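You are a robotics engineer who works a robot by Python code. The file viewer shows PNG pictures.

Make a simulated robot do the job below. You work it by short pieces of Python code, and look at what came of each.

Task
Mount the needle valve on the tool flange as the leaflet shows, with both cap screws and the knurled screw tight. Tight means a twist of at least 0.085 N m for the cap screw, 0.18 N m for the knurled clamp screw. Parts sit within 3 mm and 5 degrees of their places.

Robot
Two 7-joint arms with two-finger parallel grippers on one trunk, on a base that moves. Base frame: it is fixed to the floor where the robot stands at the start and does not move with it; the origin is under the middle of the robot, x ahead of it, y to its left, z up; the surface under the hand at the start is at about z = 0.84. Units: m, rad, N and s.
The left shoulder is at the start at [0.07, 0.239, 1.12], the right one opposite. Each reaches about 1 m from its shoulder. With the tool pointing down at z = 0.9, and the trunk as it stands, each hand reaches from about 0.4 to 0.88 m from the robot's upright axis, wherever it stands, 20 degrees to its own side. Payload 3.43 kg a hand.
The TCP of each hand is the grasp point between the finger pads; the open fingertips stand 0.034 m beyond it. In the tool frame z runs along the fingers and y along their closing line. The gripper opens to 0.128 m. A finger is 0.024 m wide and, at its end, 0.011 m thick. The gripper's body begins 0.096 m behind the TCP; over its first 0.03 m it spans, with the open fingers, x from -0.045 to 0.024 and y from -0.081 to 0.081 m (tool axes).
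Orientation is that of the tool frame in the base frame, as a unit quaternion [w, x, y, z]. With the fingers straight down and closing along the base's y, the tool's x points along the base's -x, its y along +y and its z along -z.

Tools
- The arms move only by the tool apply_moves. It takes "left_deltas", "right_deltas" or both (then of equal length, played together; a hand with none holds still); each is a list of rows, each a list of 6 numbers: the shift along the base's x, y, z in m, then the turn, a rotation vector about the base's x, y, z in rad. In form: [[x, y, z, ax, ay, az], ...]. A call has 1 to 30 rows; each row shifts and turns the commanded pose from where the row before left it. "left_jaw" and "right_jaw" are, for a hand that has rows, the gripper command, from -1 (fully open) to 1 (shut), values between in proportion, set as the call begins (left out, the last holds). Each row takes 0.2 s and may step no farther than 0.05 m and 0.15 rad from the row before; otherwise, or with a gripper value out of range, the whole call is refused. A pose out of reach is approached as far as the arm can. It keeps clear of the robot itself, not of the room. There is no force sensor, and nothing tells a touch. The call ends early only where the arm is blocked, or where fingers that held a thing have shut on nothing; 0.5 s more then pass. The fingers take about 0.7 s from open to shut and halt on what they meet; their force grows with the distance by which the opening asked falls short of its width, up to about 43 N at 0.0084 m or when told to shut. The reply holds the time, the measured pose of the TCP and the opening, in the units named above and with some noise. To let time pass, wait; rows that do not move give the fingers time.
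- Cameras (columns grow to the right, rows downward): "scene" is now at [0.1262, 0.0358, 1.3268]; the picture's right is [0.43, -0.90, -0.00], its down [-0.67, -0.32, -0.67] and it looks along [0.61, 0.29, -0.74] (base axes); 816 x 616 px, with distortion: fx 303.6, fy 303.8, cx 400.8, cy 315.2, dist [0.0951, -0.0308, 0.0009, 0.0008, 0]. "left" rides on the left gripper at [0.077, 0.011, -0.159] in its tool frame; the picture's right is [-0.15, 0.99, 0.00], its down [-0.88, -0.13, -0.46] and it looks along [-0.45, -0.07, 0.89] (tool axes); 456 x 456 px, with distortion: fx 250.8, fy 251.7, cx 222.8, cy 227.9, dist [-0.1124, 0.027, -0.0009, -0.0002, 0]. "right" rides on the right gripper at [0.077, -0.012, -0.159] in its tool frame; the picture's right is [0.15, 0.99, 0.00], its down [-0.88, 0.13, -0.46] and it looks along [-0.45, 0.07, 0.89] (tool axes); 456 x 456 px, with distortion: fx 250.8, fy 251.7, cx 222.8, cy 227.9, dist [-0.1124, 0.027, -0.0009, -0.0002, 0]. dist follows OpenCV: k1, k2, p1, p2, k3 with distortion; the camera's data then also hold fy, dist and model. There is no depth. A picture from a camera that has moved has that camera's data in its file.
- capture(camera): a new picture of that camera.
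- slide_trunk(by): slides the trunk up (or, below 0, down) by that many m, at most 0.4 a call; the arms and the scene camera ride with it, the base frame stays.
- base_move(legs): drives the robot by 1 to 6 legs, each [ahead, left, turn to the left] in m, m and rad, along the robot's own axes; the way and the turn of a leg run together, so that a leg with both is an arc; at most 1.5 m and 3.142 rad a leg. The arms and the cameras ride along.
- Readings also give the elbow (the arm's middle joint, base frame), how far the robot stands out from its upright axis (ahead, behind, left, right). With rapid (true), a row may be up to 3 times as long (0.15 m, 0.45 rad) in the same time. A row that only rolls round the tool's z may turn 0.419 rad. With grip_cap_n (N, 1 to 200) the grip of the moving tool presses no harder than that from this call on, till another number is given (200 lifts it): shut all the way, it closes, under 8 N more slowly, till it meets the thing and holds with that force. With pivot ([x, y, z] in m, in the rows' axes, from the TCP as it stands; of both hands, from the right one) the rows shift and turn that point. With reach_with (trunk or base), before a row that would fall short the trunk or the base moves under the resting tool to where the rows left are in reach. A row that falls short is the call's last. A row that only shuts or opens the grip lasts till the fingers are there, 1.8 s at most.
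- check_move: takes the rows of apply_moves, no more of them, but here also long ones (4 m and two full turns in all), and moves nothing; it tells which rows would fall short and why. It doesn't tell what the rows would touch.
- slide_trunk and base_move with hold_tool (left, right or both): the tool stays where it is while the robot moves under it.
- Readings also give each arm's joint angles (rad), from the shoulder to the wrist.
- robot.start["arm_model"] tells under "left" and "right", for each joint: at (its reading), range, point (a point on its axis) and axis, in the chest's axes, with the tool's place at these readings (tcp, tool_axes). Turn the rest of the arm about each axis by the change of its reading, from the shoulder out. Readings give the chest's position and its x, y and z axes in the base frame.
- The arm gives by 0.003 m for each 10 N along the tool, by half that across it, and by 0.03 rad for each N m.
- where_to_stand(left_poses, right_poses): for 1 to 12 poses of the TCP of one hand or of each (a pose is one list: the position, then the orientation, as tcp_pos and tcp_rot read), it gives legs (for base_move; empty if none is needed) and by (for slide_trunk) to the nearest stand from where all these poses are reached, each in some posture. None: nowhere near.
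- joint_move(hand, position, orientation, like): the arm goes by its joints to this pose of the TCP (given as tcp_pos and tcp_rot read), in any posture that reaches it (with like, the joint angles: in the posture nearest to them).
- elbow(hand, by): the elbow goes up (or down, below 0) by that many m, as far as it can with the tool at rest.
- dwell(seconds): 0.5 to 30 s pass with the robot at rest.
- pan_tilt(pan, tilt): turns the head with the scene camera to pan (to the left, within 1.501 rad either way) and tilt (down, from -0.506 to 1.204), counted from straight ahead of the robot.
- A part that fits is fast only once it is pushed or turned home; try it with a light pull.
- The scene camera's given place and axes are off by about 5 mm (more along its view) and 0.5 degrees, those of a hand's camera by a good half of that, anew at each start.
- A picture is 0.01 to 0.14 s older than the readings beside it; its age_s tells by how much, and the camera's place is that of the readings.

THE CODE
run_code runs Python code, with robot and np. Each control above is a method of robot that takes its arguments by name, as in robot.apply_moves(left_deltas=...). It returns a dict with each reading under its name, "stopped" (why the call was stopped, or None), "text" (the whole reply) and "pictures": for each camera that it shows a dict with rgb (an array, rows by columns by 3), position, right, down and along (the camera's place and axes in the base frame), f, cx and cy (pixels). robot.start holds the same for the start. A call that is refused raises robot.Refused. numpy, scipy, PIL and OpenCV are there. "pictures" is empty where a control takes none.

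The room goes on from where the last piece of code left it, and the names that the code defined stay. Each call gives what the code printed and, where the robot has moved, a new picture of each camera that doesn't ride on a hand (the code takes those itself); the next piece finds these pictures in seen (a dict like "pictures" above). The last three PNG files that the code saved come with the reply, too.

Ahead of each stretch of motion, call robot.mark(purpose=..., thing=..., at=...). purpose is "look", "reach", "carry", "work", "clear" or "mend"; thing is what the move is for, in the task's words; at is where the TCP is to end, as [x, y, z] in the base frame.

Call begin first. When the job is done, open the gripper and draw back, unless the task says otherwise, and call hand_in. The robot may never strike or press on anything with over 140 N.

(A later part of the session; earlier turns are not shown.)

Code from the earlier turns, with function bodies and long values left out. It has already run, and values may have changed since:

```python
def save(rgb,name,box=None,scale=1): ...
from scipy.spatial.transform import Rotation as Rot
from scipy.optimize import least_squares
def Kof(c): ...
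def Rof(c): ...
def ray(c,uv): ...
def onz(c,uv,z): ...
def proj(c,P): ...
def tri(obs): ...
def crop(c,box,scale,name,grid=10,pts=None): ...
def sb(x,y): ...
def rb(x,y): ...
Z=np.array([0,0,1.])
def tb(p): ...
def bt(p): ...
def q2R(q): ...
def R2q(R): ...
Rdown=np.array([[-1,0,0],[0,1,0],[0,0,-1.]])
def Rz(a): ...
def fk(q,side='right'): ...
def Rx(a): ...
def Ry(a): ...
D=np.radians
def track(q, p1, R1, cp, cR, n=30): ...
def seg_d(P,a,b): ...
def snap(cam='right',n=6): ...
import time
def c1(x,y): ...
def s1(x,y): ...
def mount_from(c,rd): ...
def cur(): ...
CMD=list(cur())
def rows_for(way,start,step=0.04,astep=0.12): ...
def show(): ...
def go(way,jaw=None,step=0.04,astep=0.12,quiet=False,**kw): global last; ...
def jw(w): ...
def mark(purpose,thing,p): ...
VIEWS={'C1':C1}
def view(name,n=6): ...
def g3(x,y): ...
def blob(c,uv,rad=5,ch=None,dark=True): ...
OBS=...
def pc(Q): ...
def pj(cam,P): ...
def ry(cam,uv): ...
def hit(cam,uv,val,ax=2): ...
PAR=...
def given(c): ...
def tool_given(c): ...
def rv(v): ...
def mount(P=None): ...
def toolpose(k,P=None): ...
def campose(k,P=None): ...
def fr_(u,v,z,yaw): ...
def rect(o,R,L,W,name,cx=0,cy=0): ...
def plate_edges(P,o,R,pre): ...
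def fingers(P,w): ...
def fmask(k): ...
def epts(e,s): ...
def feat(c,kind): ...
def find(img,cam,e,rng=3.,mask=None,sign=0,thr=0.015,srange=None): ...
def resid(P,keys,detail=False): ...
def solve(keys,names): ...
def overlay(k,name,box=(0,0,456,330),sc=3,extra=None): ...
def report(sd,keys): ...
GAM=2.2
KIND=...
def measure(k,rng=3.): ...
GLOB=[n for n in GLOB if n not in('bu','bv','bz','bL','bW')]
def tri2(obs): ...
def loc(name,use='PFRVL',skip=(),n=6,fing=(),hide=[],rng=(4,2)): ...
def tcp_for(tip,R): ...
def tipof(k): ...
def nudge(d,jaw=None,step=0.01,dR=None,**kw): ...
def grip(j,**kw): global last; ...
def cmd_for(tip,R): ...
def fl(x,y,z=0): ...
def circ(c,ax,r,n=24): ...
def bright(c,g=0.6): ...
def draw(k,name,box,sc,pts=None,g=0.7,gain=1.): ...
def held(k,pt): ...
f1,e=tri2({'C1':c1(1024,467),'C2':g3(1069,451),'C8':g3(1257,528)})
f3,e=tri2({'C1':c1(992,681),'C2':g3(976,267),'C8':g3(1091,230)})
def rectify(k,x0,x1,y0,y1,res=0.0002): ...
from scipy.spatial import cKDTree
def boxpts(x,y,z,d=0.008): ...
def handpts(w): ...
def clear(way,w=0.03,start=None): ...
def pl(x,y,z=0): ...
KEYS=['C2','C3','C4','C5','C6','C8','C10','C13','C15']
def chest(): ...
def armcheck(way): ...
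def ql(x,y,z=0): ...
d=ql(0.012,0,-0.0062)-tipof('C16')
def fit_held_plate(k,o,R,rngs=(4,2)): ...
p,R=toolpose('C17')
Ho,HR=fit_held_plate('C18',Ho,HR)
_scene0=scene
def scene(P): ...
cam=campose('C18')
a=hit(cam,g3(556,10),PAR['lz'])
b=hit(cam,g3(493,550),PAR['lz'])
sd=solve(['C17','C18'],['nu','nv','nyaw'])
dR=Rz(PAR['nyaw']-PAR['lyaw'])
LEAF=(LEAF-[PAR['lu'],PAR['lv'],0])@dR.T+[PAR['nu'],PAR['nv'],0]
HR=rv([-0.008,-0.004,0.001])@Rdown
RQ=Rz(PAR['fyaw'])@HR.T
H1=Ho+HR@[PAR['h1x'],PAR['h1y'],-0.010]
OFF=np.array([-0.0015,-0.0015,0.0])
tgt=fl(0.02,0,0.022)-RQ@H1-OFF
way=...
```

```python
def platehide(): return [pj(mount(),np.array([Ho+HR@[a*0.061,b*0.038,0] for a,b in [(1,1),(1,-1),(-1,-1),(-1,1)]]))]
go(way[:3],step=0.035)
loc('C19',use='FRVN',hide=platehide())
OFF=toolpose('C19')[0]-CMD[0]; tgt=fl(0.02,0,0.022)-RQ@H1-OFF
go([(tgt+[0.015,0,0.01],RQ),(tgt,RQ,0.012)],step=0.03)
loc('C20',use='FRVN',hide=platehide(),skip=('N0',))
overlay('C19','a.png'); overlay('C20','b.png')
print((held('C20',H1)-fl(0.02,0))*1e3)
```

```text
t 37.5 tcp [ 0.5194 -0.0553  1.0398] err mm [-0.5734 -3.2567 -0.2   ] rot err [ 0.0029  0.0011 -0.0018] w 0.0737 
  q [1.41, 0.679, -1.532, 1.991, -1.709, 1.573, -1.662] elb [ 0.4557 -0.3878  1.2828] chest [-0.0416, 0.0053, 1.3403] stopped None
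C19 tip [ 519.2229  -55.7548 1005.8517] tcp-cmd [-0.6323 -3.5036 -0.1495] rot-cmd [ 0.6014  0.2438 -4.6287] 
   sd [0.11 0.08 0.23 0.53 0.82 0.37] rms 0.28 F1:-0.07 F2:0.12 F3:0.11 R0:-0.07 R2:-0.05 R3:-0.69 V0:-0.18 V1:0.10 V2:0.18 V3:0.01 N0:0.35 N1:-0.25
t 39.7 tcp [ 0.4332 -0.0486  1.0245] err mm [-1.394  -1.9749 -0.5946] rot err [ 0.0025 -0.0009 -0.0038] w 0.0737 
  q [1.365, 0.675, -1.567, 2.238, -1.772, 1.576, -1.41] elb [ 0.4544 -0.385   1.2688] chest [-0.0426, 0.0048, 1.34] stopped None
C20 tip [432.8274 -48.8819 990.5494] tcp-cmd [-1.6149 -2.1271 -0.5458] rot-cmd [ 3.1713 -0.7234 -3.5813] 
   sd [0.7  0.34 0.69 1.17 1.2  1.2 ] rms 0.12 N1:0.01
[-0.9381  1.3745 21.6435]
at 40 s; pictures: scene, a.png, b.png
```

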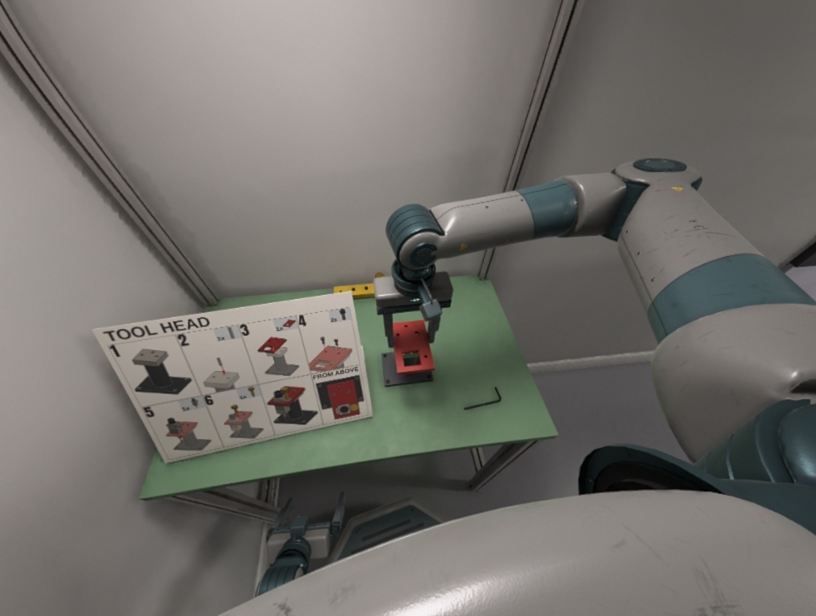

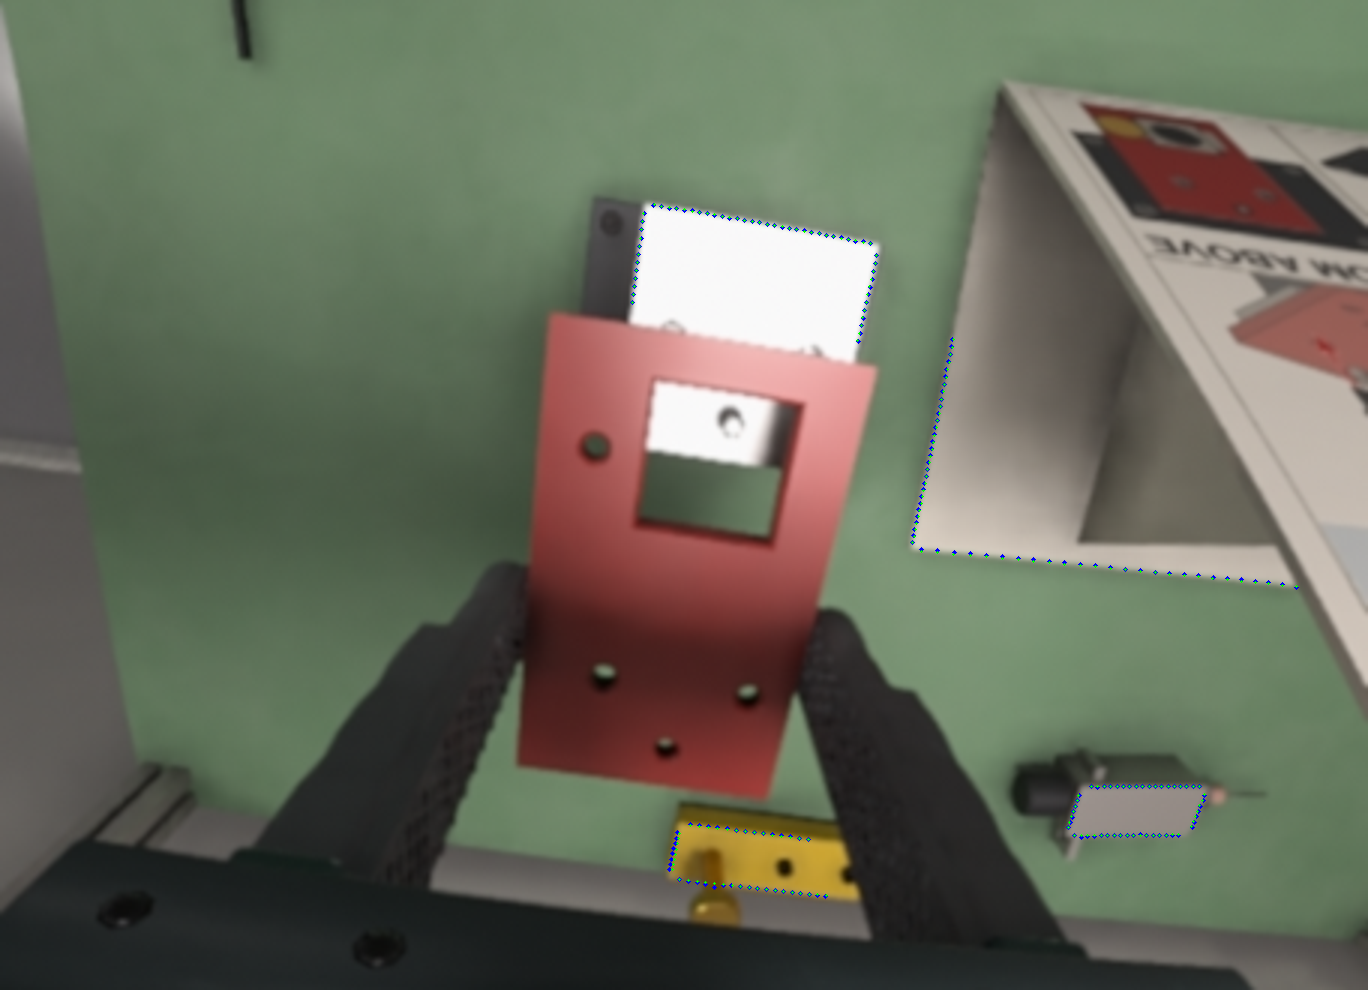

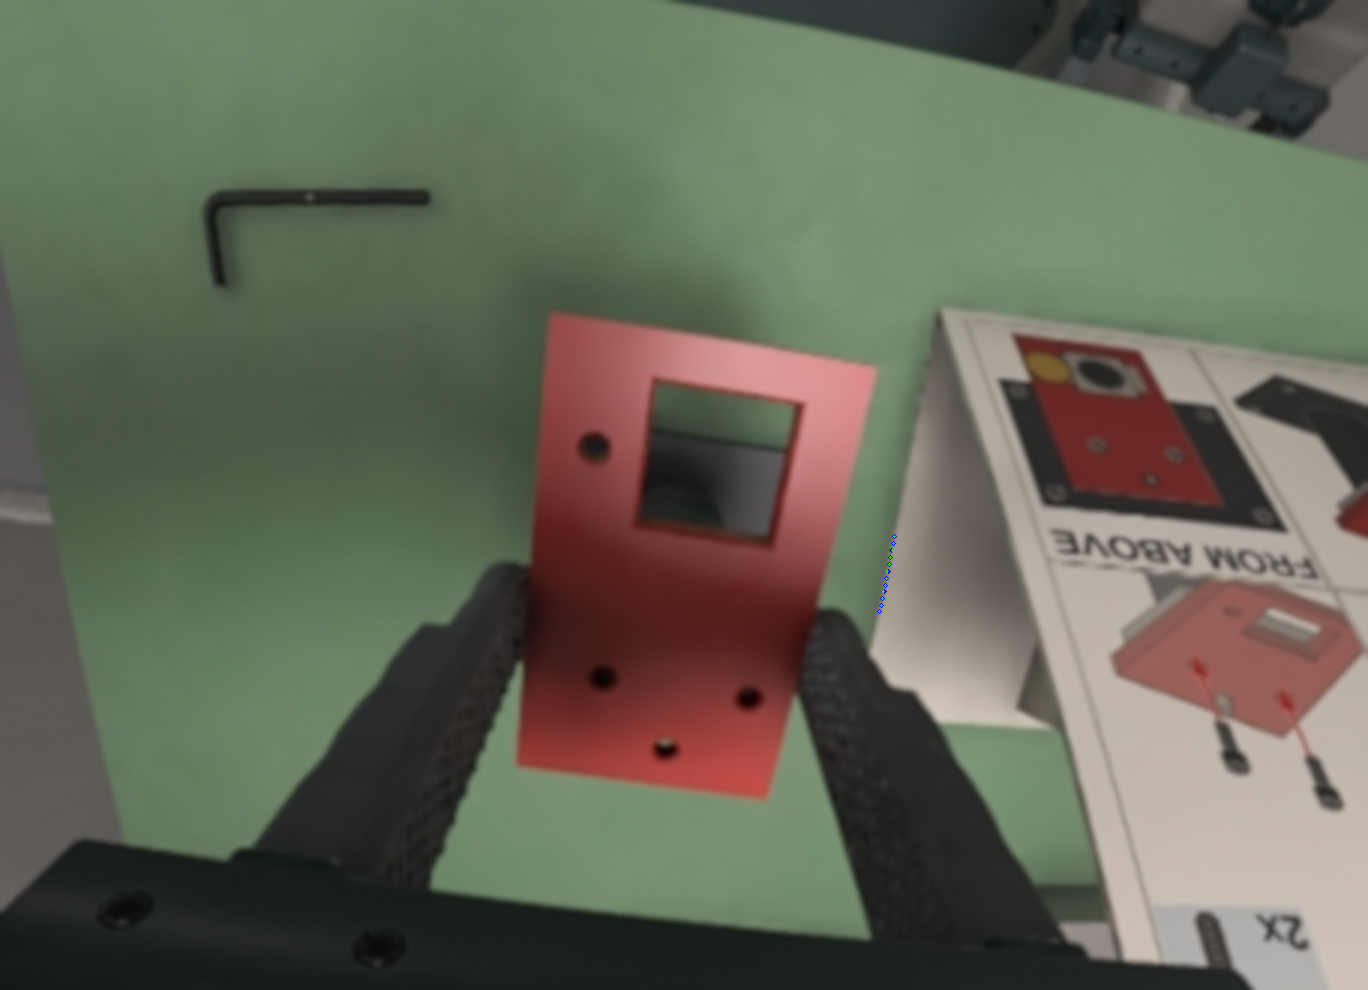

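```python
def leafframe(P,new):
    o,R=fr_(P['nu'],P['nv'],0.8415,P['nyaw']) if new else fr_(P['lu'],P['lv'],0.8415,P['lyaw'])
    ex=R@[0,1,0]; ey=R@[np.cos(P['aang']),0,np.sin(P['aang'])]; n=np.cross(ex,ey)
    return o+R@LO+n*P['aoff'],ex,ey,n
LO=Rz(PAR['lyaw']).T@(0.5*(f1+f3)-[PAR['lu'],PAR['lv'],0.8415]); PAR.update(aang=np.arcsin(0.87),aoff=0.)
def onleaf(k,uv,new=True):
    o,ex,ey,n=leafframe(PAR,new); cam=campose(k); d=ry(cam,uv); X=cam[0]+d*((o-cam[0])@n)/(d@n)-o; return np.array([X@ex,X@ey])
LSEG=[(onleaf('C20',g3(*a)),onleaf('C20',g3(*b))) for a,b in [((1001,381),(1043,504)),((1043,504),(1288,531)),((1288,531),(1218,406)),((1141,351),(1013,335)),((1168,400),(1141,351)),((1114,672),(1283,736)),((1360,358),(945,309)),((1275,376),(1236,401))]]
cam=campose('C20'); KA=[hit(cam,g3(*p),0.841) for p in [(425,197),(228,198),(211,218),(220,282)]]; print(KA)
NEWP=['aang','aoff','kz','kw','tz','tv','tu0','tyaw']+['a%d%s'%(i,e) for i in range(len(LSEG)) for e in 'ab']+['k%d%s'%(i,e) for i in range(2) for e in 'ab']+['ke']
PAR.update({n:0. for n in NEWP if n not in PAR}); PAR.update(kz=0.841,kw=0.0027,tz=0.8385)
PAR['tv']=hit(cam,g3(60,570),0.8385)[1]; PAR['tu0']=hit(cam,g3(900,42),0.8385)[0]; print(PAR['tv'],PAR['tu0'])
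_scene1=scene
def scene(P):
    E=_scene1(P)
    for pre,new in (('A',False),('E',True)):
        o,ex,ey,n=leafframe(P,new)
        for i,(a,b) in enumerate(LSEG):
            t=(b-a)/np.linalg.norm(b-a); m=np.array([-t[1],t[0]]); a=a+m*P['a%da'%i]; b=b+m*P['a%db'%i]
            E[pre+str(i)]=('l',o+a[0]*ex+a[1]*ey,o+b[0]*ex+b[1]*ey)
    for i in range(2):
        a,b=KA[2*i].copy(),KA[2*i+1].copy(); a[2]=b[2]=P['kz']; t=(b-a)/np.linalg.norm(b-a); m=np.cross(Z,t); a=a+m*P['k%da'%i]; b=b+m*P['k%db'%i]
        E['K%da'%i]=('l',a-m*P['kw'],b-m*P['kw']); E['K%db'%i]=('l',b+m*P['kw'],a+m*P['kw'])
    o,R=fr_(P['tu0'],P['tv'],P['tz'],P['tyaw']); E['T0']=('l',o+R@[0,0.55,0],o); E['T1']=('l',o,o+R@[0.42,0,0])
    return E
KIND.update(A=('g',0,.006),E=('g',0,.006),K=('g',-1,.004),T=('grn',1,.002))
_feat0=feat
def feat(c,kind): return (c['rgb'][...,1]/255.)**GAM if kind=='g' else _feat0(c,kind)
for k in ('C2','C8','C10','C13'): VIEWS[k]['use']+='AKT'
VIEWS['C3']['use']+='T'
for k in ('C19','C20'): VIEWS[k]['use']+='EKT'
VIEWS['C19']['skip']=('R3','E5'); VIEWS['C13']['skip']=('L0','R3')
KEYS=['C2','C3','C4','C5','C6','C8','C10','C13','C15','C16','C18','C19','C20']
GLOB2=GLOB+['qu','qv','qz','qyaw','nu','nv','nyaw']+NEWP
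t=time.time()
for rng in (2.5,1.5):
    for k in KEYS: measure(k,rng)
    sd=solve(KEYS,GLOB2)
report(sd,KEYS); print(time.time()-t,[round(sd['C20_%d'%i],2) for i in range(6)])
overlay('C20','a.png'); overlay('C10','b.png')
Ho,HR2=fit_held_plate('C20',Ho,HR,(2,))
H1=Ho+HR2@[PAR['h1x'],PAR['h1y'],-0.010]
print((held('C20',H1)-fl(0.02,0))*1e3, Rot.from_matrix(toolpose('C20')[1]@HR2).as_rotvec()*1e3,PAR['fyaw'])
for k in ('C19','C20'): print(toolpose(k)[0]-(CMD[0] if k=='C20' else np.array([0.52,-0.052,1.04])))
```

```text
[array([ 0.3278, -0.1624,  0.841 ]), array([ 0.3366, -0.2429,  0.841 ]), array([ 0.3446, -0.2506,  0.841 ]), array([ 0.3685, -0.2484,  0.841 ])]
-0.34828569273184395 0.24857277703597314
mx 1.70(0.46)  my 0.64(0.14)  mz 6.91(0.17)  ma 0.29(0.48)  mb -4.77(0.83)  mc -4.25(0.83)  bias -99.42(19.71)  pu 626.20(0.36)  pv 46.50(0.29)  pyaw -1464.26(1.03)  pz 849.10(0.59)  pL 119.93(0.22)  pW 73.76(0.14)  wx -32.11(0.06)  wy 4.93(0.03)  wL 35.28(0.08)  wW 35.30(0.08)  fu 448.40(0.43)  fv -45.18(0.28)  fyaw 0.68(1.37)  fz 964.75(0.51)  fL 63.86(0.15)  fW 63.91(0.15)  ru 712.55(0.42)  rv 56.12(0.32)  ryaw 1.60(1.06)  rz 860.81(0.59)  rL 39.56(0.10)  rW 159.03(0.31)  lu 522.86(0.38)  lv 61.99(0.30)  lyaw 67.52(1.06)  lz 841.87(0.62)  vu 640.97(0.40)  vv 220.67(0.50)  vyaw 1703.06(1.24)  vz 872.51(0.57)  vL 73.75(0.16)  vW 32.83(0.08)  gh 10.88(0.44)  gg 0.31(0.03)  gs -0.10(0.17)  h1x 47.79(0.10)  h1y 4.92(0.05)  h2x 27.87(0.07)  h2y -15.02(0.05)  h3x 27.89(0.07)  h3y 24.82(0.07)  h4x -32.04(0.07)  h4y -23.98(0.06)  hr 3.99(0.03)  hr1 3.83(0.04)  hr4 3.87(0.03)  qu 572.13(0.36)  qv 113.02(0.34)  qz 847.92(0.60)  qyaw -1444.22(1.15)  nu 528.10(0.38)  nv 63.23(0.31)  nyaw 78.81(1.15)  aang 1047.48(1.89)  aoff -0.15(0.27)  kz 841.81(1.30)  kw 3.11(0.02)  tz 837.70(1.43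)  tv -349.79(1.24)  tu0 250.45(0.92)  tyaw 3.06(1.14)  a0a 2.09(0.28)  a0b 0.95(0.30)  a1a 2.58(0.63)  a1b 2.51(0.63)  a2a -0.30(0.47)  a2b -2.28(0.44)  a3a -1.93(0.85)  a3b -1.38(0.85)  a4a -1.02(0.40)  a4b -1.57(0.42)  a5a 2.21(0.57)  a5b 1.88(0.60)  a6a -8.94(0.92)  a6b -2.25(0.90)  a7a -0.20(0.44)  a7b 0.56(0.43)  k0a -0.20(0.63)  k0b -0.36(0.65)  k1a -1.15(0.79)  k1b -0.83(0.78)  ke 0.00(20.00)
C2 [ 0.47 -0.11 -0.6   0.09 -1.48 -1.25] rms 0.16 P3:0.27 Gb1:-0.32
C3 [-0.74 -0.44 -0.74 -0.03  0.35 -0.79] rms 0.14 
C4 [-1.58  1.58  0.18 -3.25 -0.08 -1.48] rms 0.16 Pw0:-0.20 R1:-0.21
C5 [ 0.62  0.76  0.65 -1.49 -0.79 -0.96] rms 0.19 P2:0.20 R1:-0.35 V2:-0.26 Ga0:0.24 Ga1:0.32 Gb0:-0.28
C6 [-0.23  0.48  0.99 -0.27  0.75  0.87] rms 0.18 Pw0:0.22
C8 [ 0.44  0.39  0.41 -0.51 -1.04 -0.2 ] rms 0.11 
C10 [-0.25 -0.38  0.07 -1.13 -0.19  0.94] rms 0.14 Pw1:0.32
C13 [-0.36 -0.24 -1.1   0.59 -1.25 -1.11] rms 0.15 Pw1:0.22
C15 [-0.04 -0.08  0.66 -0.74  0.34  0.73] rms 0.19 V2:0.26 Q2:-0.36 Q3:-0.23 Qw1:-0.24 Qw2:0.30
C16 [ 0.11 -0.2  -0.13  5.26 -0.4   2.54] rms 0.17 Qw0:0.29 Ga0:-0.31
C18 [ 0.14  0.32 -1.1   2.08  2.98  1.13] rms 0.09 
C19 [ 1.32 -0.64 -0.19 -2.58 -0.09 -3.53] rms 0.14 
C20 [-0.13 -0.89  0.58 -0.37  0.29  0.46] rms 0.10 
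35.89619851112366 [np.float64(0.33), np.float64(0.35), np.float64(0.29), np.float64(0.78), np.float64(0.8), np.float64(0.57)]
Traceback (most recent call last):
  File "code34", line 42, in <module>
    Ho,HR2=fit_held_plate('C20',Ho,HR,(2,))
           ~~~~~~~~~~~~~~^^^^^^^^^^^^^^^^^^
  File "code31", line 23, in fit_held_plate
    s=least_squares(f,np.zeros(6),loss='soft_l1'); rs=f(s.x,True); o,R=o+s.x[:3]*1e-3,rv(s.x[3:]*1e-3)@R
  File "code31", line 22, in f
    return rs if det else np.concatenate([v/0.15/np.sqrt(max(1,len(v)/4)) for v in rs.values()])
                          ~~~~~~~~~~~~~~^^^^^^^^^^^^^^^^^^^^^^^^^^^^^^^^^^^^^^^^^^^^^^^^^^^^^^^^
ValueError: need at least one array to concatenate
at 40 s; pictures: a.png, b.png
```

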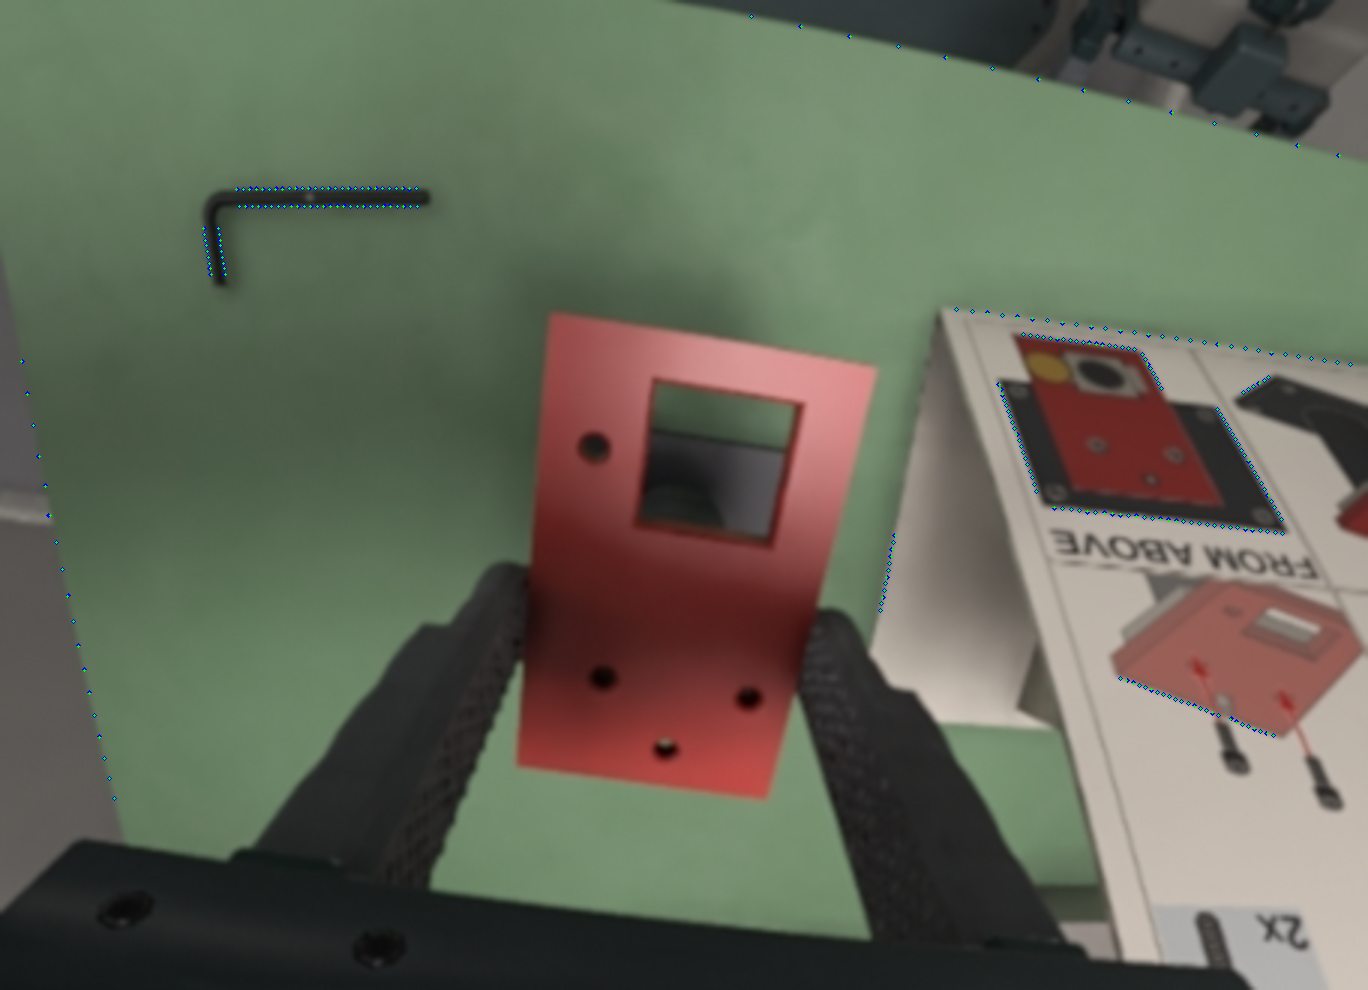

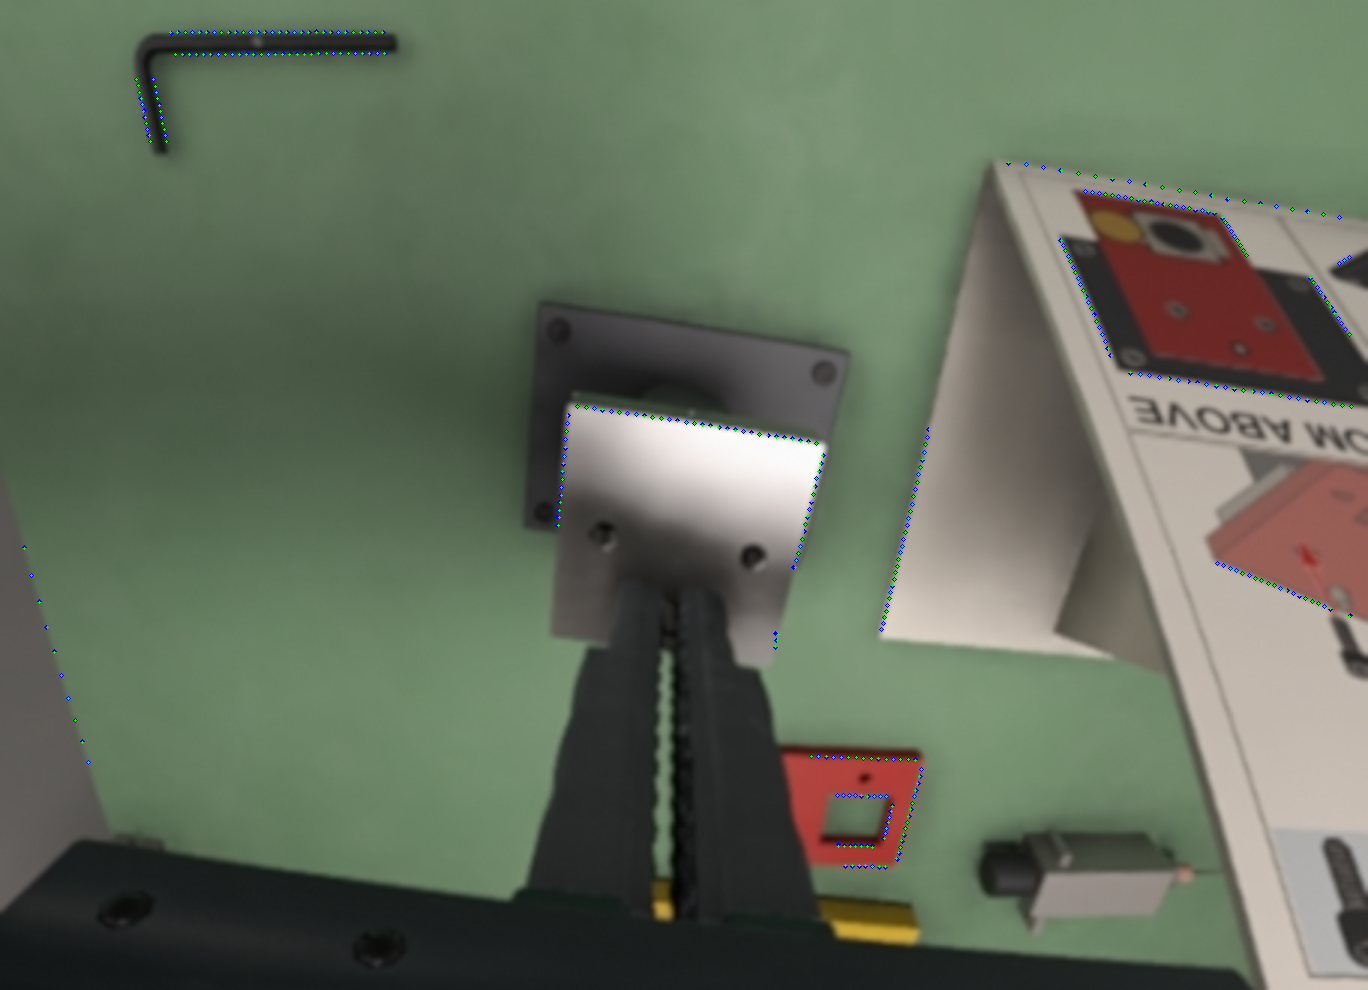

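```python
def refit_plate(k):
    h=VIEWS[k].get('hide',[]); VIEWS[k]['hide']=[]
    try: return fit_held_plate(k,Ho,HR,(2,2))
    finally: VIEWS[k]['hide']=h
Ho,HR2=refit_plate('C20'); refit_plate('C19')
H1=Ho+HR2@[PAR['h1x'],PAR['h1y'],-0.010]
print((held('C20',H1)-fl(0.02,0))*1e3, Rot.from_matrix(toolpose('C20')[1]@HR2).as_rotvec()*1e3,PAR['fyaw'])
print('pin top',hit(campose('C13'),(220.8,198.2),PAR['fz']+0.016)-fl(0.02,0))
```

```text
plate in hand [13.0946  0.0257 28.3436] [-3.9667 -0.7257  1.3438] sd [0.04 0.04 0.13 4.36 2.13 0.83] H0:-0.06 H1:-0.15 H2:0.07 H3:-0.26 Hw0:-0.01 Hw1:0.13 Hw2:0.03 Hw3:0.22 Hh1:0.24 Hh2:-0.02 Hh3:0.28 Hh4:-0.02
plate in hand [13.1616  0.1862 28.2334] [12.5522 -3.9553  1.8651] sd [0.05 0.04 0.15 5.26 2.3  1.07] H0:0.02 H1:-0.16 H2:-0.28 H3:-0.28 Hw0:0.10 Hw1:0.21 Hw2:1.17 Hw3:0.82 Hh1:0.47 Hh2:0.25 Hh3:0.65 Hh4:0.29
[-1.0498  0.7939 22.0884] [-0.9272  2.8021 -1.3943] 0.0006818869497123321
pin top [-0.0008 -0.0003  0.016 ]
at 40 s; pictures: none, as the robot has not moved
```

```python
AIM=fl(0.0198,-0.0001,0)
nudge(AIM+[0,0,0.018]-held('C20',H1))
def ploc(k):
    loc(k,use='NEKT',hide=platehide(),skip=('N0',),rng=(3,1.5))
    e=held(k,H1)-AIM; print('hole - pin',e*1e3,'plate tilt',Rot.from_matrix(toolpose(k)[1]@HR2).as_rotvec()*1e3); return e
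e=ploc('C21')
if np.hypot(*e[:2])<0.0006:
    p0=CMD[0]-[e[0],e[1],0]
    go([(p0-[0,0,0.001],RQ),(p0-[0,0,0.007],RQ,0.002)])
    e=ploc('C22'); refit_plate('C22')
    draw('C22','a.png',(165,190,285,280),9,None,0.7,1.2)
```

```text
t 40.3 tcp [ 0.4337 -0.0492  1.0211] err mm [-1.6543 -1.7535  0.0938] rot err [ 0.0025 -0.0009 -0.0038] w 0.0737 
  q [1.36, 0.679, -1.571, 2.234, -1.78, 1.573, -1.417] elb [ 0.4497 -0.3874  1.268 ] chest [-0.0425, 0.0047, 1.34] stopped None
C21 tip [433.6897 -50.2946 987.5618] tcp-cmd [-1.6133 -2.6698  0.5552] rot-cmd [ 3.8796 -1.0319 -2.2734] 
   sd [0.1  0.2  0.09 0.7  0.59 0.2 ] rms 0.11 N1:0.01 E0:-0.00 E1:-0.00 E2:0.01 E3:-0.02 E4:0.01 E5:-0.01 E6:0.00 E7:-0.01 K0a:0.03 K0b:0.02 K1a:0.04 K1b:0.01 T0:-0.01 T1:-0.02
hole - pin [ 0.1833 -0.1123 18.3951] plate tilt [-0.1562  2.2368 -0.74  ]
t 41.5 tcp [ 0.434  -0.049   1.0147] err mm [-1.2651 -1.6258  0.6938] rot err [ 0.0025 -0.0009 -0.0018] w 0.0737 
  q [1.347, 0.675, -1.578, 2.229, -1.796, 1.567, -1.421] elb [ 0.4521 -0.3857  1.2592] chest [-0.0425, 0.0048, 1.34] stopped None
C22 tip [433.59   -49.4756 980.8635] tcp-cmd [-1.5159 -1.9475  0.8568] rot-cmd [ 3.4218 -0.6268 -2.2882] 
   sd [0.09 0.17 0.09 0.62 0.55 0.2 ] rms 0.10 N1:-0.02 E0:-0.01 E1:-0.00 E2:-0.01 E3:-0.03 E4:-0.01 E5:0.02 E6:0.03 E7:0.02 K0a:0.01 K0b:-0.02 K1a:0.02 K1b:0.02 T0:-0.02 T1:-0.02
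hole - pin [ 0.0818  0.7042 11.6805] plate tilt [-0.6137  2.6423 -0.7546]
plate in hand [13.0966  0.0207 28.3593] [-4.4741 -1.0105  1.5305] sd [0.04 0.04 0.13 4.47 2.15 0.86] H0:-0.07 H1:-0.15 H2:0.07 H3:-0.26 Hw0:0.07 Hw1:0.11 Hw2:0.02 Hw3:0.21 Hh1:0.26 Hh2:0.03 Hh3:0.33 Hh4:0.01
at 42 s; pictures: scene, a.png
```

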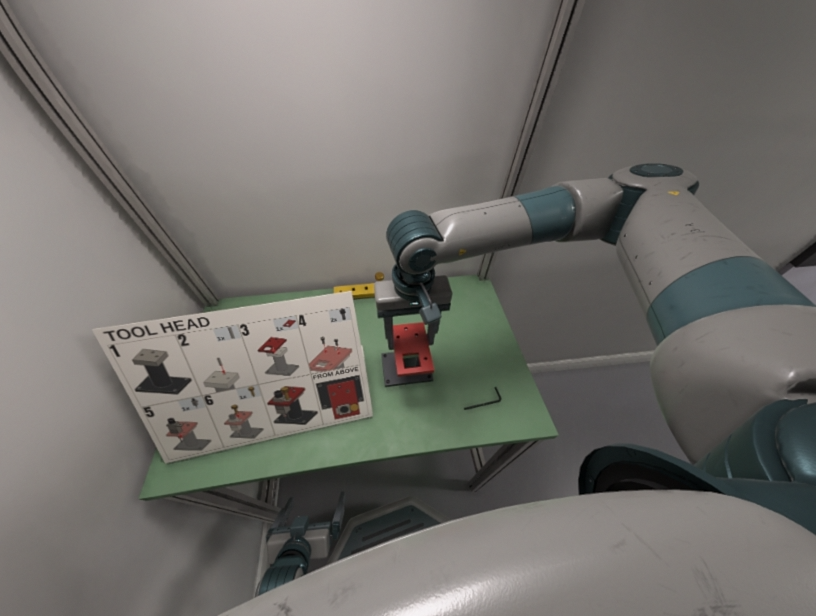

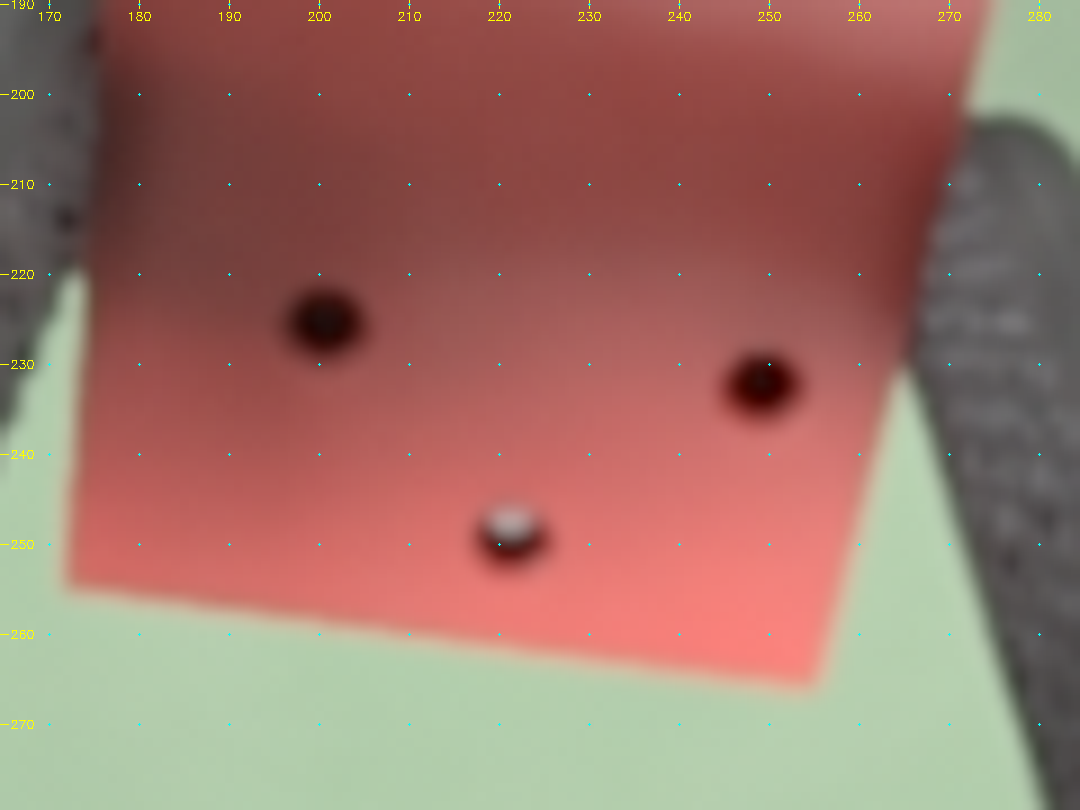

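```python
p0=CMD[0]+[0,-0.0004,0]
go([(p0-[0,0,0.003],RQ),(p0-[0,0,0.0142],RQ,0.003)])
e=ploc('C23'); o_,R_=refit_plate('C23')
p,R=toolpose('C23')
for i,h in ((1,(0.02,0)),(2,(0,-0.02)),(3,(0,0.02))): print(i,(p+R@(o_+R_@[PAR['h%dx'%i],PAR['h%dy'%i],0])-fl(*h))*1e3)
draw('C23','a.png',(165,190,285,280),9,None,0.7,1.2)
```

```text
t 42.8 tcp [ 0.4338 -0.0505  1.0025] err mm [-1.4615 -2.7658  2.6938] rot err [ 0.0037 -0.0052 -0.0018] w 0.0737 
  q [1.326, 0.677, -1.59, 2.222, -1.829, 1.555, -1.424] elb [ 0.4486 -0.3849  1.2559] chest [-0.0431, 0.0046, 1.3401] stopped None
C23 tip [434.0863 -50.285  969.1065] tcp-cmd [-1.1385 -2.3522  3.2999] rot-cmd [ 3.2869 -4.1264 -2.5999] 
   sd [0.09 0.17 0.08 0.61 0.56 0.19] rms 0.10 N1:0.00 E0:0.00 E1:0.02 E2:-0.01 E3:-0.05 E4:0.02 E5:-0.01 E6:0.04 E7:0.01 K0a:-0.02 K0b:-0.02 K1a:-0.02 K1b:-0.05 T0:0.01 T1:-0.03
hole - pin [ 0.5951 -0.1168  0.0441] plate tilt [-0.7507 -0.8566 -1.0736]
plate in hand [13.0995 -0.0031 28.3575] [-6.8263 -4.3591  1.6128] sd [0.04 0.04 0.13 4.49 2.17 0.91] H0:0.02 H1:-0.16 H2:0.08 H3:-0.26 Hw0:0.05 Hw1:0.12 Hw2:0.02 Hw3:0.20 Hh1:-0.82 Hh2:0.05 Hh3:0.33 Hh4:-0.04
1 [ 0.3824 -0.251  10.218 ]
2 [ 0.4219 -0.1467 10.0865]
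3 [ 0.519  -0.3059 10.1707]
at 43 s; pictures: scene, a.png
```

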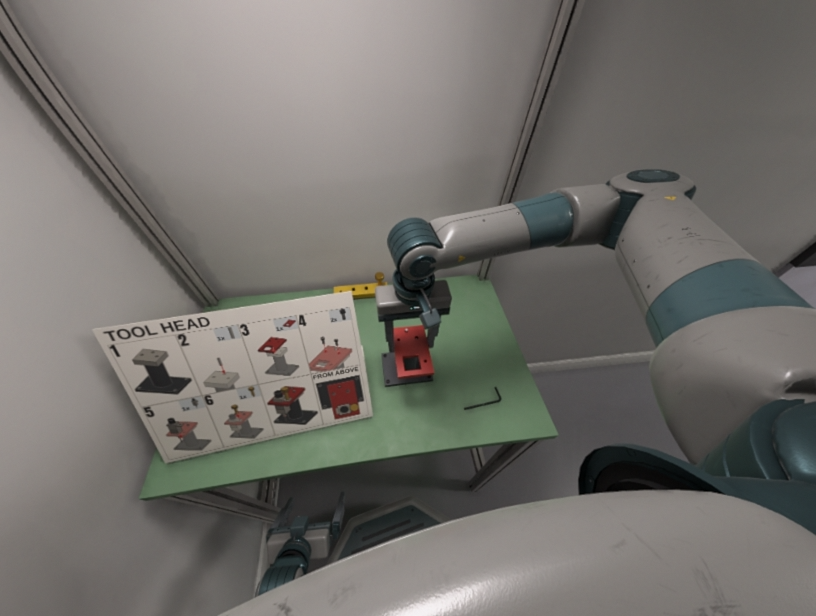

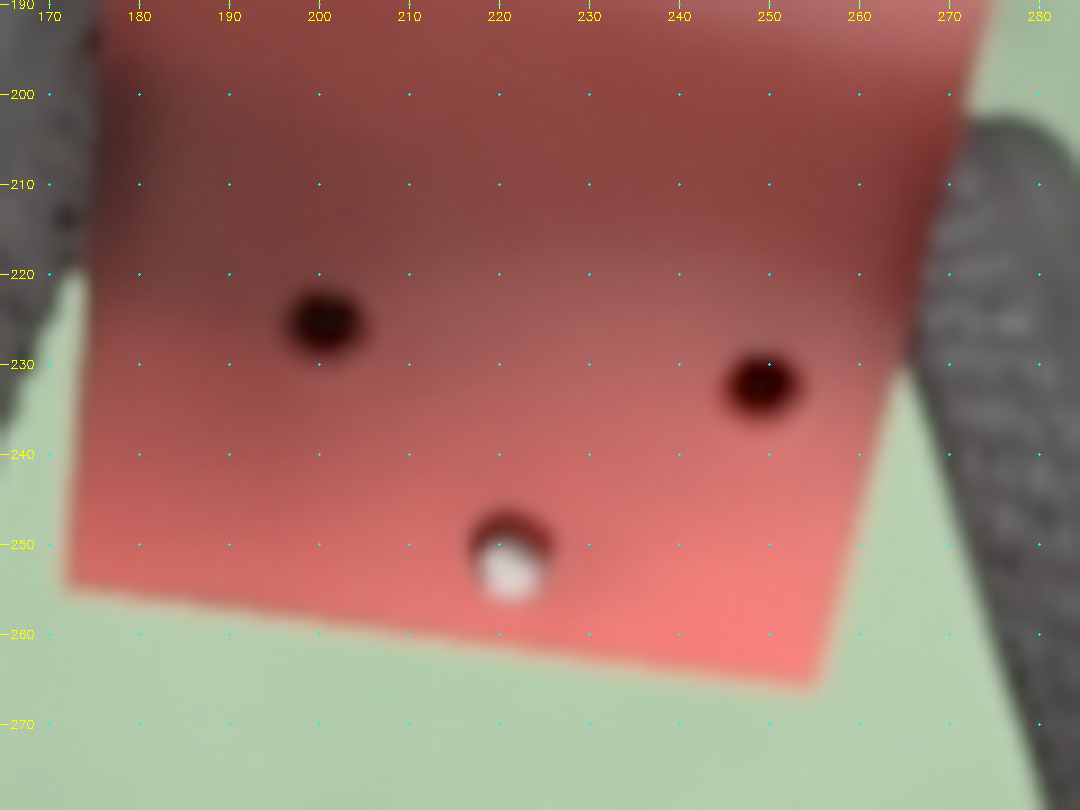

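```python
p0=CMD[0]+[-0.0003,0.0002,0.0022]
go([(p0,RQ)])
mark('clear','adapter plate',p0+[0.01,0,0.035])
go([(p0,RQ),(p0,RQ),(p0+[0,0,0.015],RQ,0.01),(p0+[0.015,0,0.035],Rdown,0.02)],jaw=jw(0.086))
o=fl(-PAR['h2x']+0.0003,-PAR['h1y']-0.0002,0.010); PAR.update(su=o[0],sv=o[1],sz=o[2],syaw=0.)
loc('C24',use='NEKTS',skip=('N0','Sh1'),rng=(3,1.5),fing=('Ga0','Ga1','Gb0','Gb1'))
sd=solve(['C24'],['su','sv','sz','syaw']); report(sd,['C24']); print(o)
overlay('C24','a.png')
for p in [(206,197),(202.5,215),(195.5,215),(190,238),(177,292),(240,198),(245,221),(252.5,222.5),(257,238),(271,305)]: print(p,hit(mount(),p,0.011,0)*1e3)
print(*tri2({'C2':g3(688,862),'C3':g3(675,808),'C4':g3(344,660),'C5':g3(182,607)}))
print(hit(campose('C5'),g3(127,600),0.912),hit(campose('C5'),g3(237,615),0.912))
for n in ('sA','sB'): print(n,*tri2({k:v for k,v in OBS[n].items() if k!='C1'}))
```

```text
t 43.2 tcp [ 0.4336 -0.0501  1.0025] err mm [-1.3259 -2.5746  0.4938] rot err [ 0.0041 -0.0032 -0.0018] w 0.0737 
  q [1.328, 0.675, -1.588, 2.222, -1.827, 1.557, -1.422] elb [ 0.4511 -0.3868  1.2556] chest [-0.0428, 0.0046, 1.34] stopped None
t 45.1 tcp [ 0.448  -0.0491  1.0368] err mm [-1.8714 -1.561  -0.2062] rot err [-0.0035  0.0027  0.0011] w 0.0856 
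  q [1.384, 0.677, -1.545, 2.203, -1.742, 1.587, -1.45] elb [ 0.4535 -0.3856  1.2741] chest [-0.0427, 0.0049, 1.34] stopped None
C24 tip [ 447.563   -49.2604 1003.368 ] tcp-cmd [-2.3309 -1.6436  0.3617] rot-cmd [-1.304   0.7802 -0.5327] 
   sd [0.04 0.04 0.07 0.23 0.32 0.17] rms 0.23 N1:-0.11 S0:-0.26 S1:-0.32 S2:-0.09 S3:-0.18 Sw0:0.21 Sw1:0.07 Sw2:-0.01 Sw3:0.27 Sh2:0.21 Sh3:-0.02 Sh4:0.04 E0:-0.24 E1:-0.01 E2:0.04 E3:-0.03 E4:0.04 E5:-0.24 E6:-0.07 E7:0.00 K0a:0.08 K0b:-0.12 K1a:-0.07 K1b:0.08 T0:-0.18 T1:0.16 Ga0:-0.01 Ga1:-0.08 Gb0:-0.02 Gb1:0.01
su 420.76(0.08)  sv -49.57(0.17)  sz 974.89(0.17)  syaw -2.85(0.93)
C24 [ 0.22 -0.98 -0.22 -2.85 -0.48 -0.09] rms 0.20 S0:-0.21 S1:-0.24 Sw1:0.21 Sh2:0.22
[ 0.4208 -0.0503  0.9748]
(206, 197) [ 11.     -13.7397  26.8366]
(202.5, 215) [ 11.     -13.9721  -5.9995]
(195.5, 215) [ 11.     -18.3365  -7.4397]
(190, 238) [ 11.     -18.3885 -36.7529]
(177, 292) [ 11.     -18.5815 -78.6696]
(240, 198) [11.     12.9384 35.4208]
(245, 221) [11.     13.6901 -6.1346]
(252.5, 222.5) [11.     18.5789 -6.8186]
(257, 238) [ 11.      19.1134 -26.8116]
(271, 305) [ 11.      18.3857 -79.9319]
[ 0.713  -0.002   0.9098] [array([0.13, 0.06]), array([-0.2 , -0.03]), array([-0.04, -0.07]), array([ 0.12, -0.01])]
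[ 0.712  -0.0147  0.912 ] [0.7119 0.0133 0.912 ]
sA [0.7129 0.0402 0.8629] [array([ 0.03, -0.01]), array([-0.05,  0.04]), array([ 0.01, -0.03])]
sB [0.7129 0.0783 0.8631] [array([-0.06,  0.01]), array([0.04, 0.02]), array([ 0.11, -0.04]), array([-0.07, -0.01])]
at 45 s; pictures: scene, a.png
```

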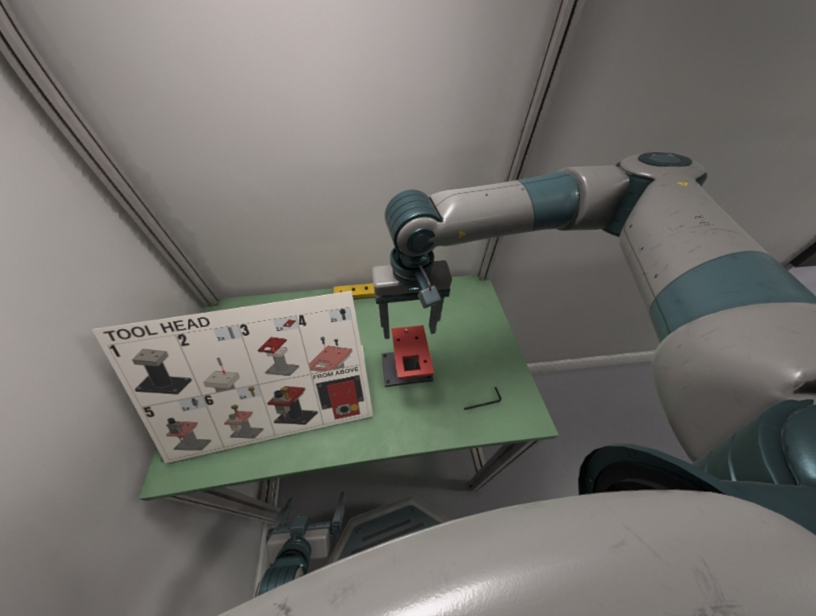

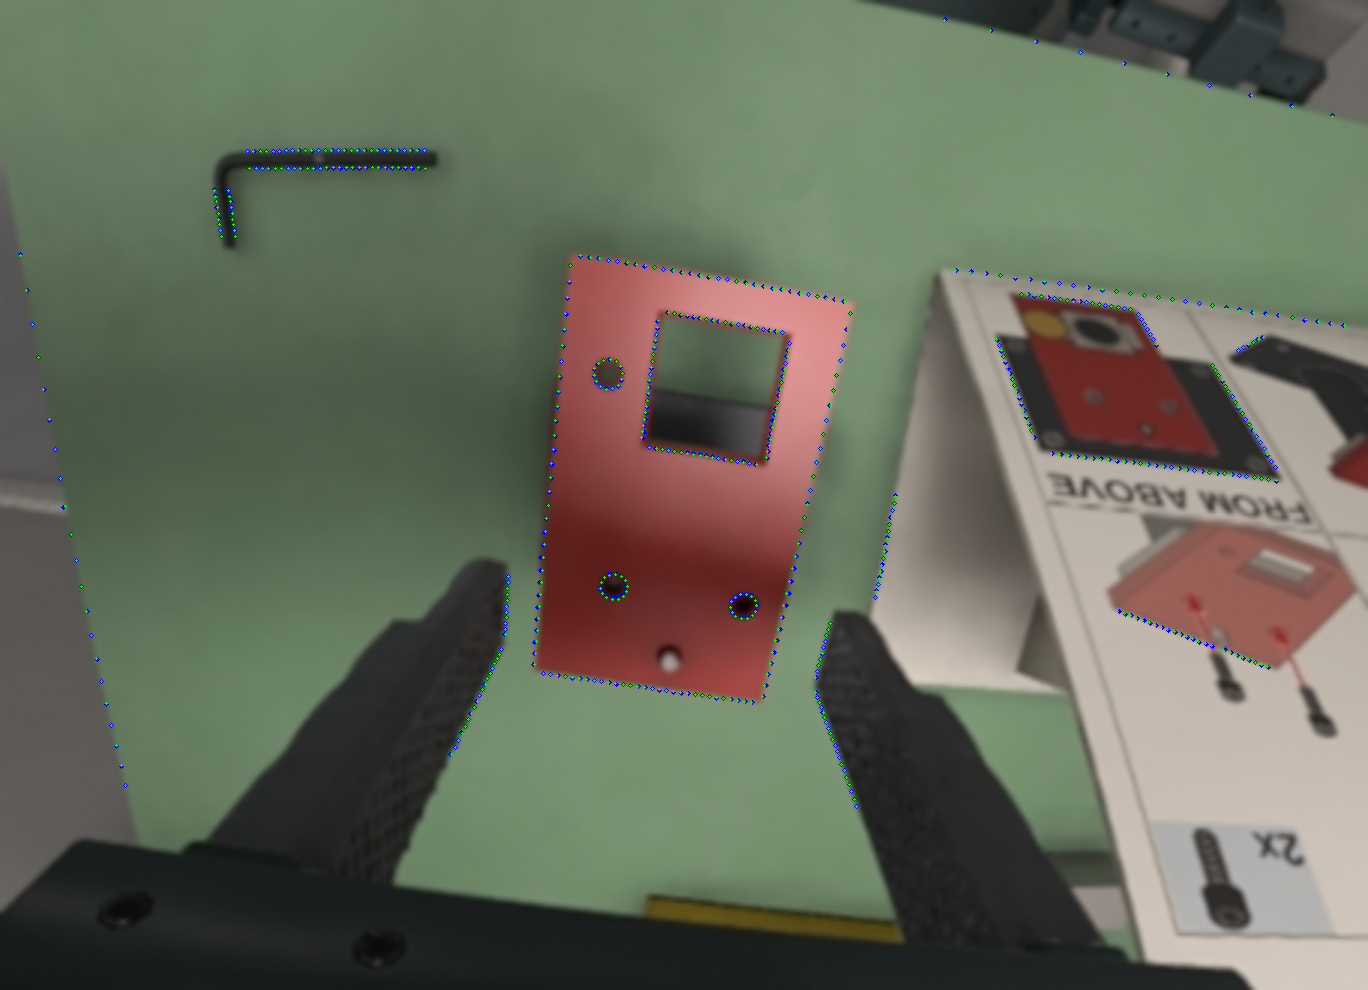

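```python
RS=Ry(D(-2.7))@Rdown
OFF=np.array([-0.0021,-0.0005,0.0008])
SB=np.array([0.7129,0.0783,PAR['rz']]); SA=np.array([0.7129,0.0402,PAR['rz']])
way=[((0.58,-0.03,1.03),RS),((0.695,0.07,0.965),RS),(cmd_for(SB+[0,0,0.014],RS),RS,0.02)]
if clear(way,0.04)>0.008:
    mark('reach','cap screw',cmd_for(SB+[0,0,0.0013],RS))
    go(way,jaw=jw(0.022))
    loc('C25',use='RVN',fing=('Ga0','Ga1','Gb0','Gb1'))
    overlay('C25','a.png')
    cam=campose('C25'); draw('C25','b.png',(160,170,270,240),12,np.concatenate([pj(cam,circ(s+[0,0,h],Z,0.00425,16)) for s in (SA,SB) for h in (0,0.005)]),0.6,1.3)
```

```text
clearance (leaflet, wall): [(0.028, 0.147), (0.058, 0.032), (0.094, 0.013)]
t 48.3 tcp [0.71   0.0781 0.9085] err mm [-3.3517 -0.6947  0.5326] rot err [ 0.001   0.     -0.0009] w 0.0217 
  q [1.292, 0.166, -1.581, 0.934, -1.803, 1.333, -2.173] elb [ 0.4786 -0.173   1.2224] chest [-0.0419, 0.0063, 1.3379] stopped None
C25 tip [711.6276  79.8676 873.6495] tcp-cmd [-3.472   1.0876 -0.3605] rot-cmd [-0.5857 -2.9322 -0.0812] 
   sd [0.12 0.12 0.09 1.28 2.07 0.51] rms 0.33 R0:-0.01 R1:0.29 R2:0.06 R3:0.06 V1:0.07 V2:0.19 V3:0.12 Ga0:0.56 Ga1:0.35 Gb0:0.52 Gb1:0.03
at 48 s; pictures: scene, a.png, b.png
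```

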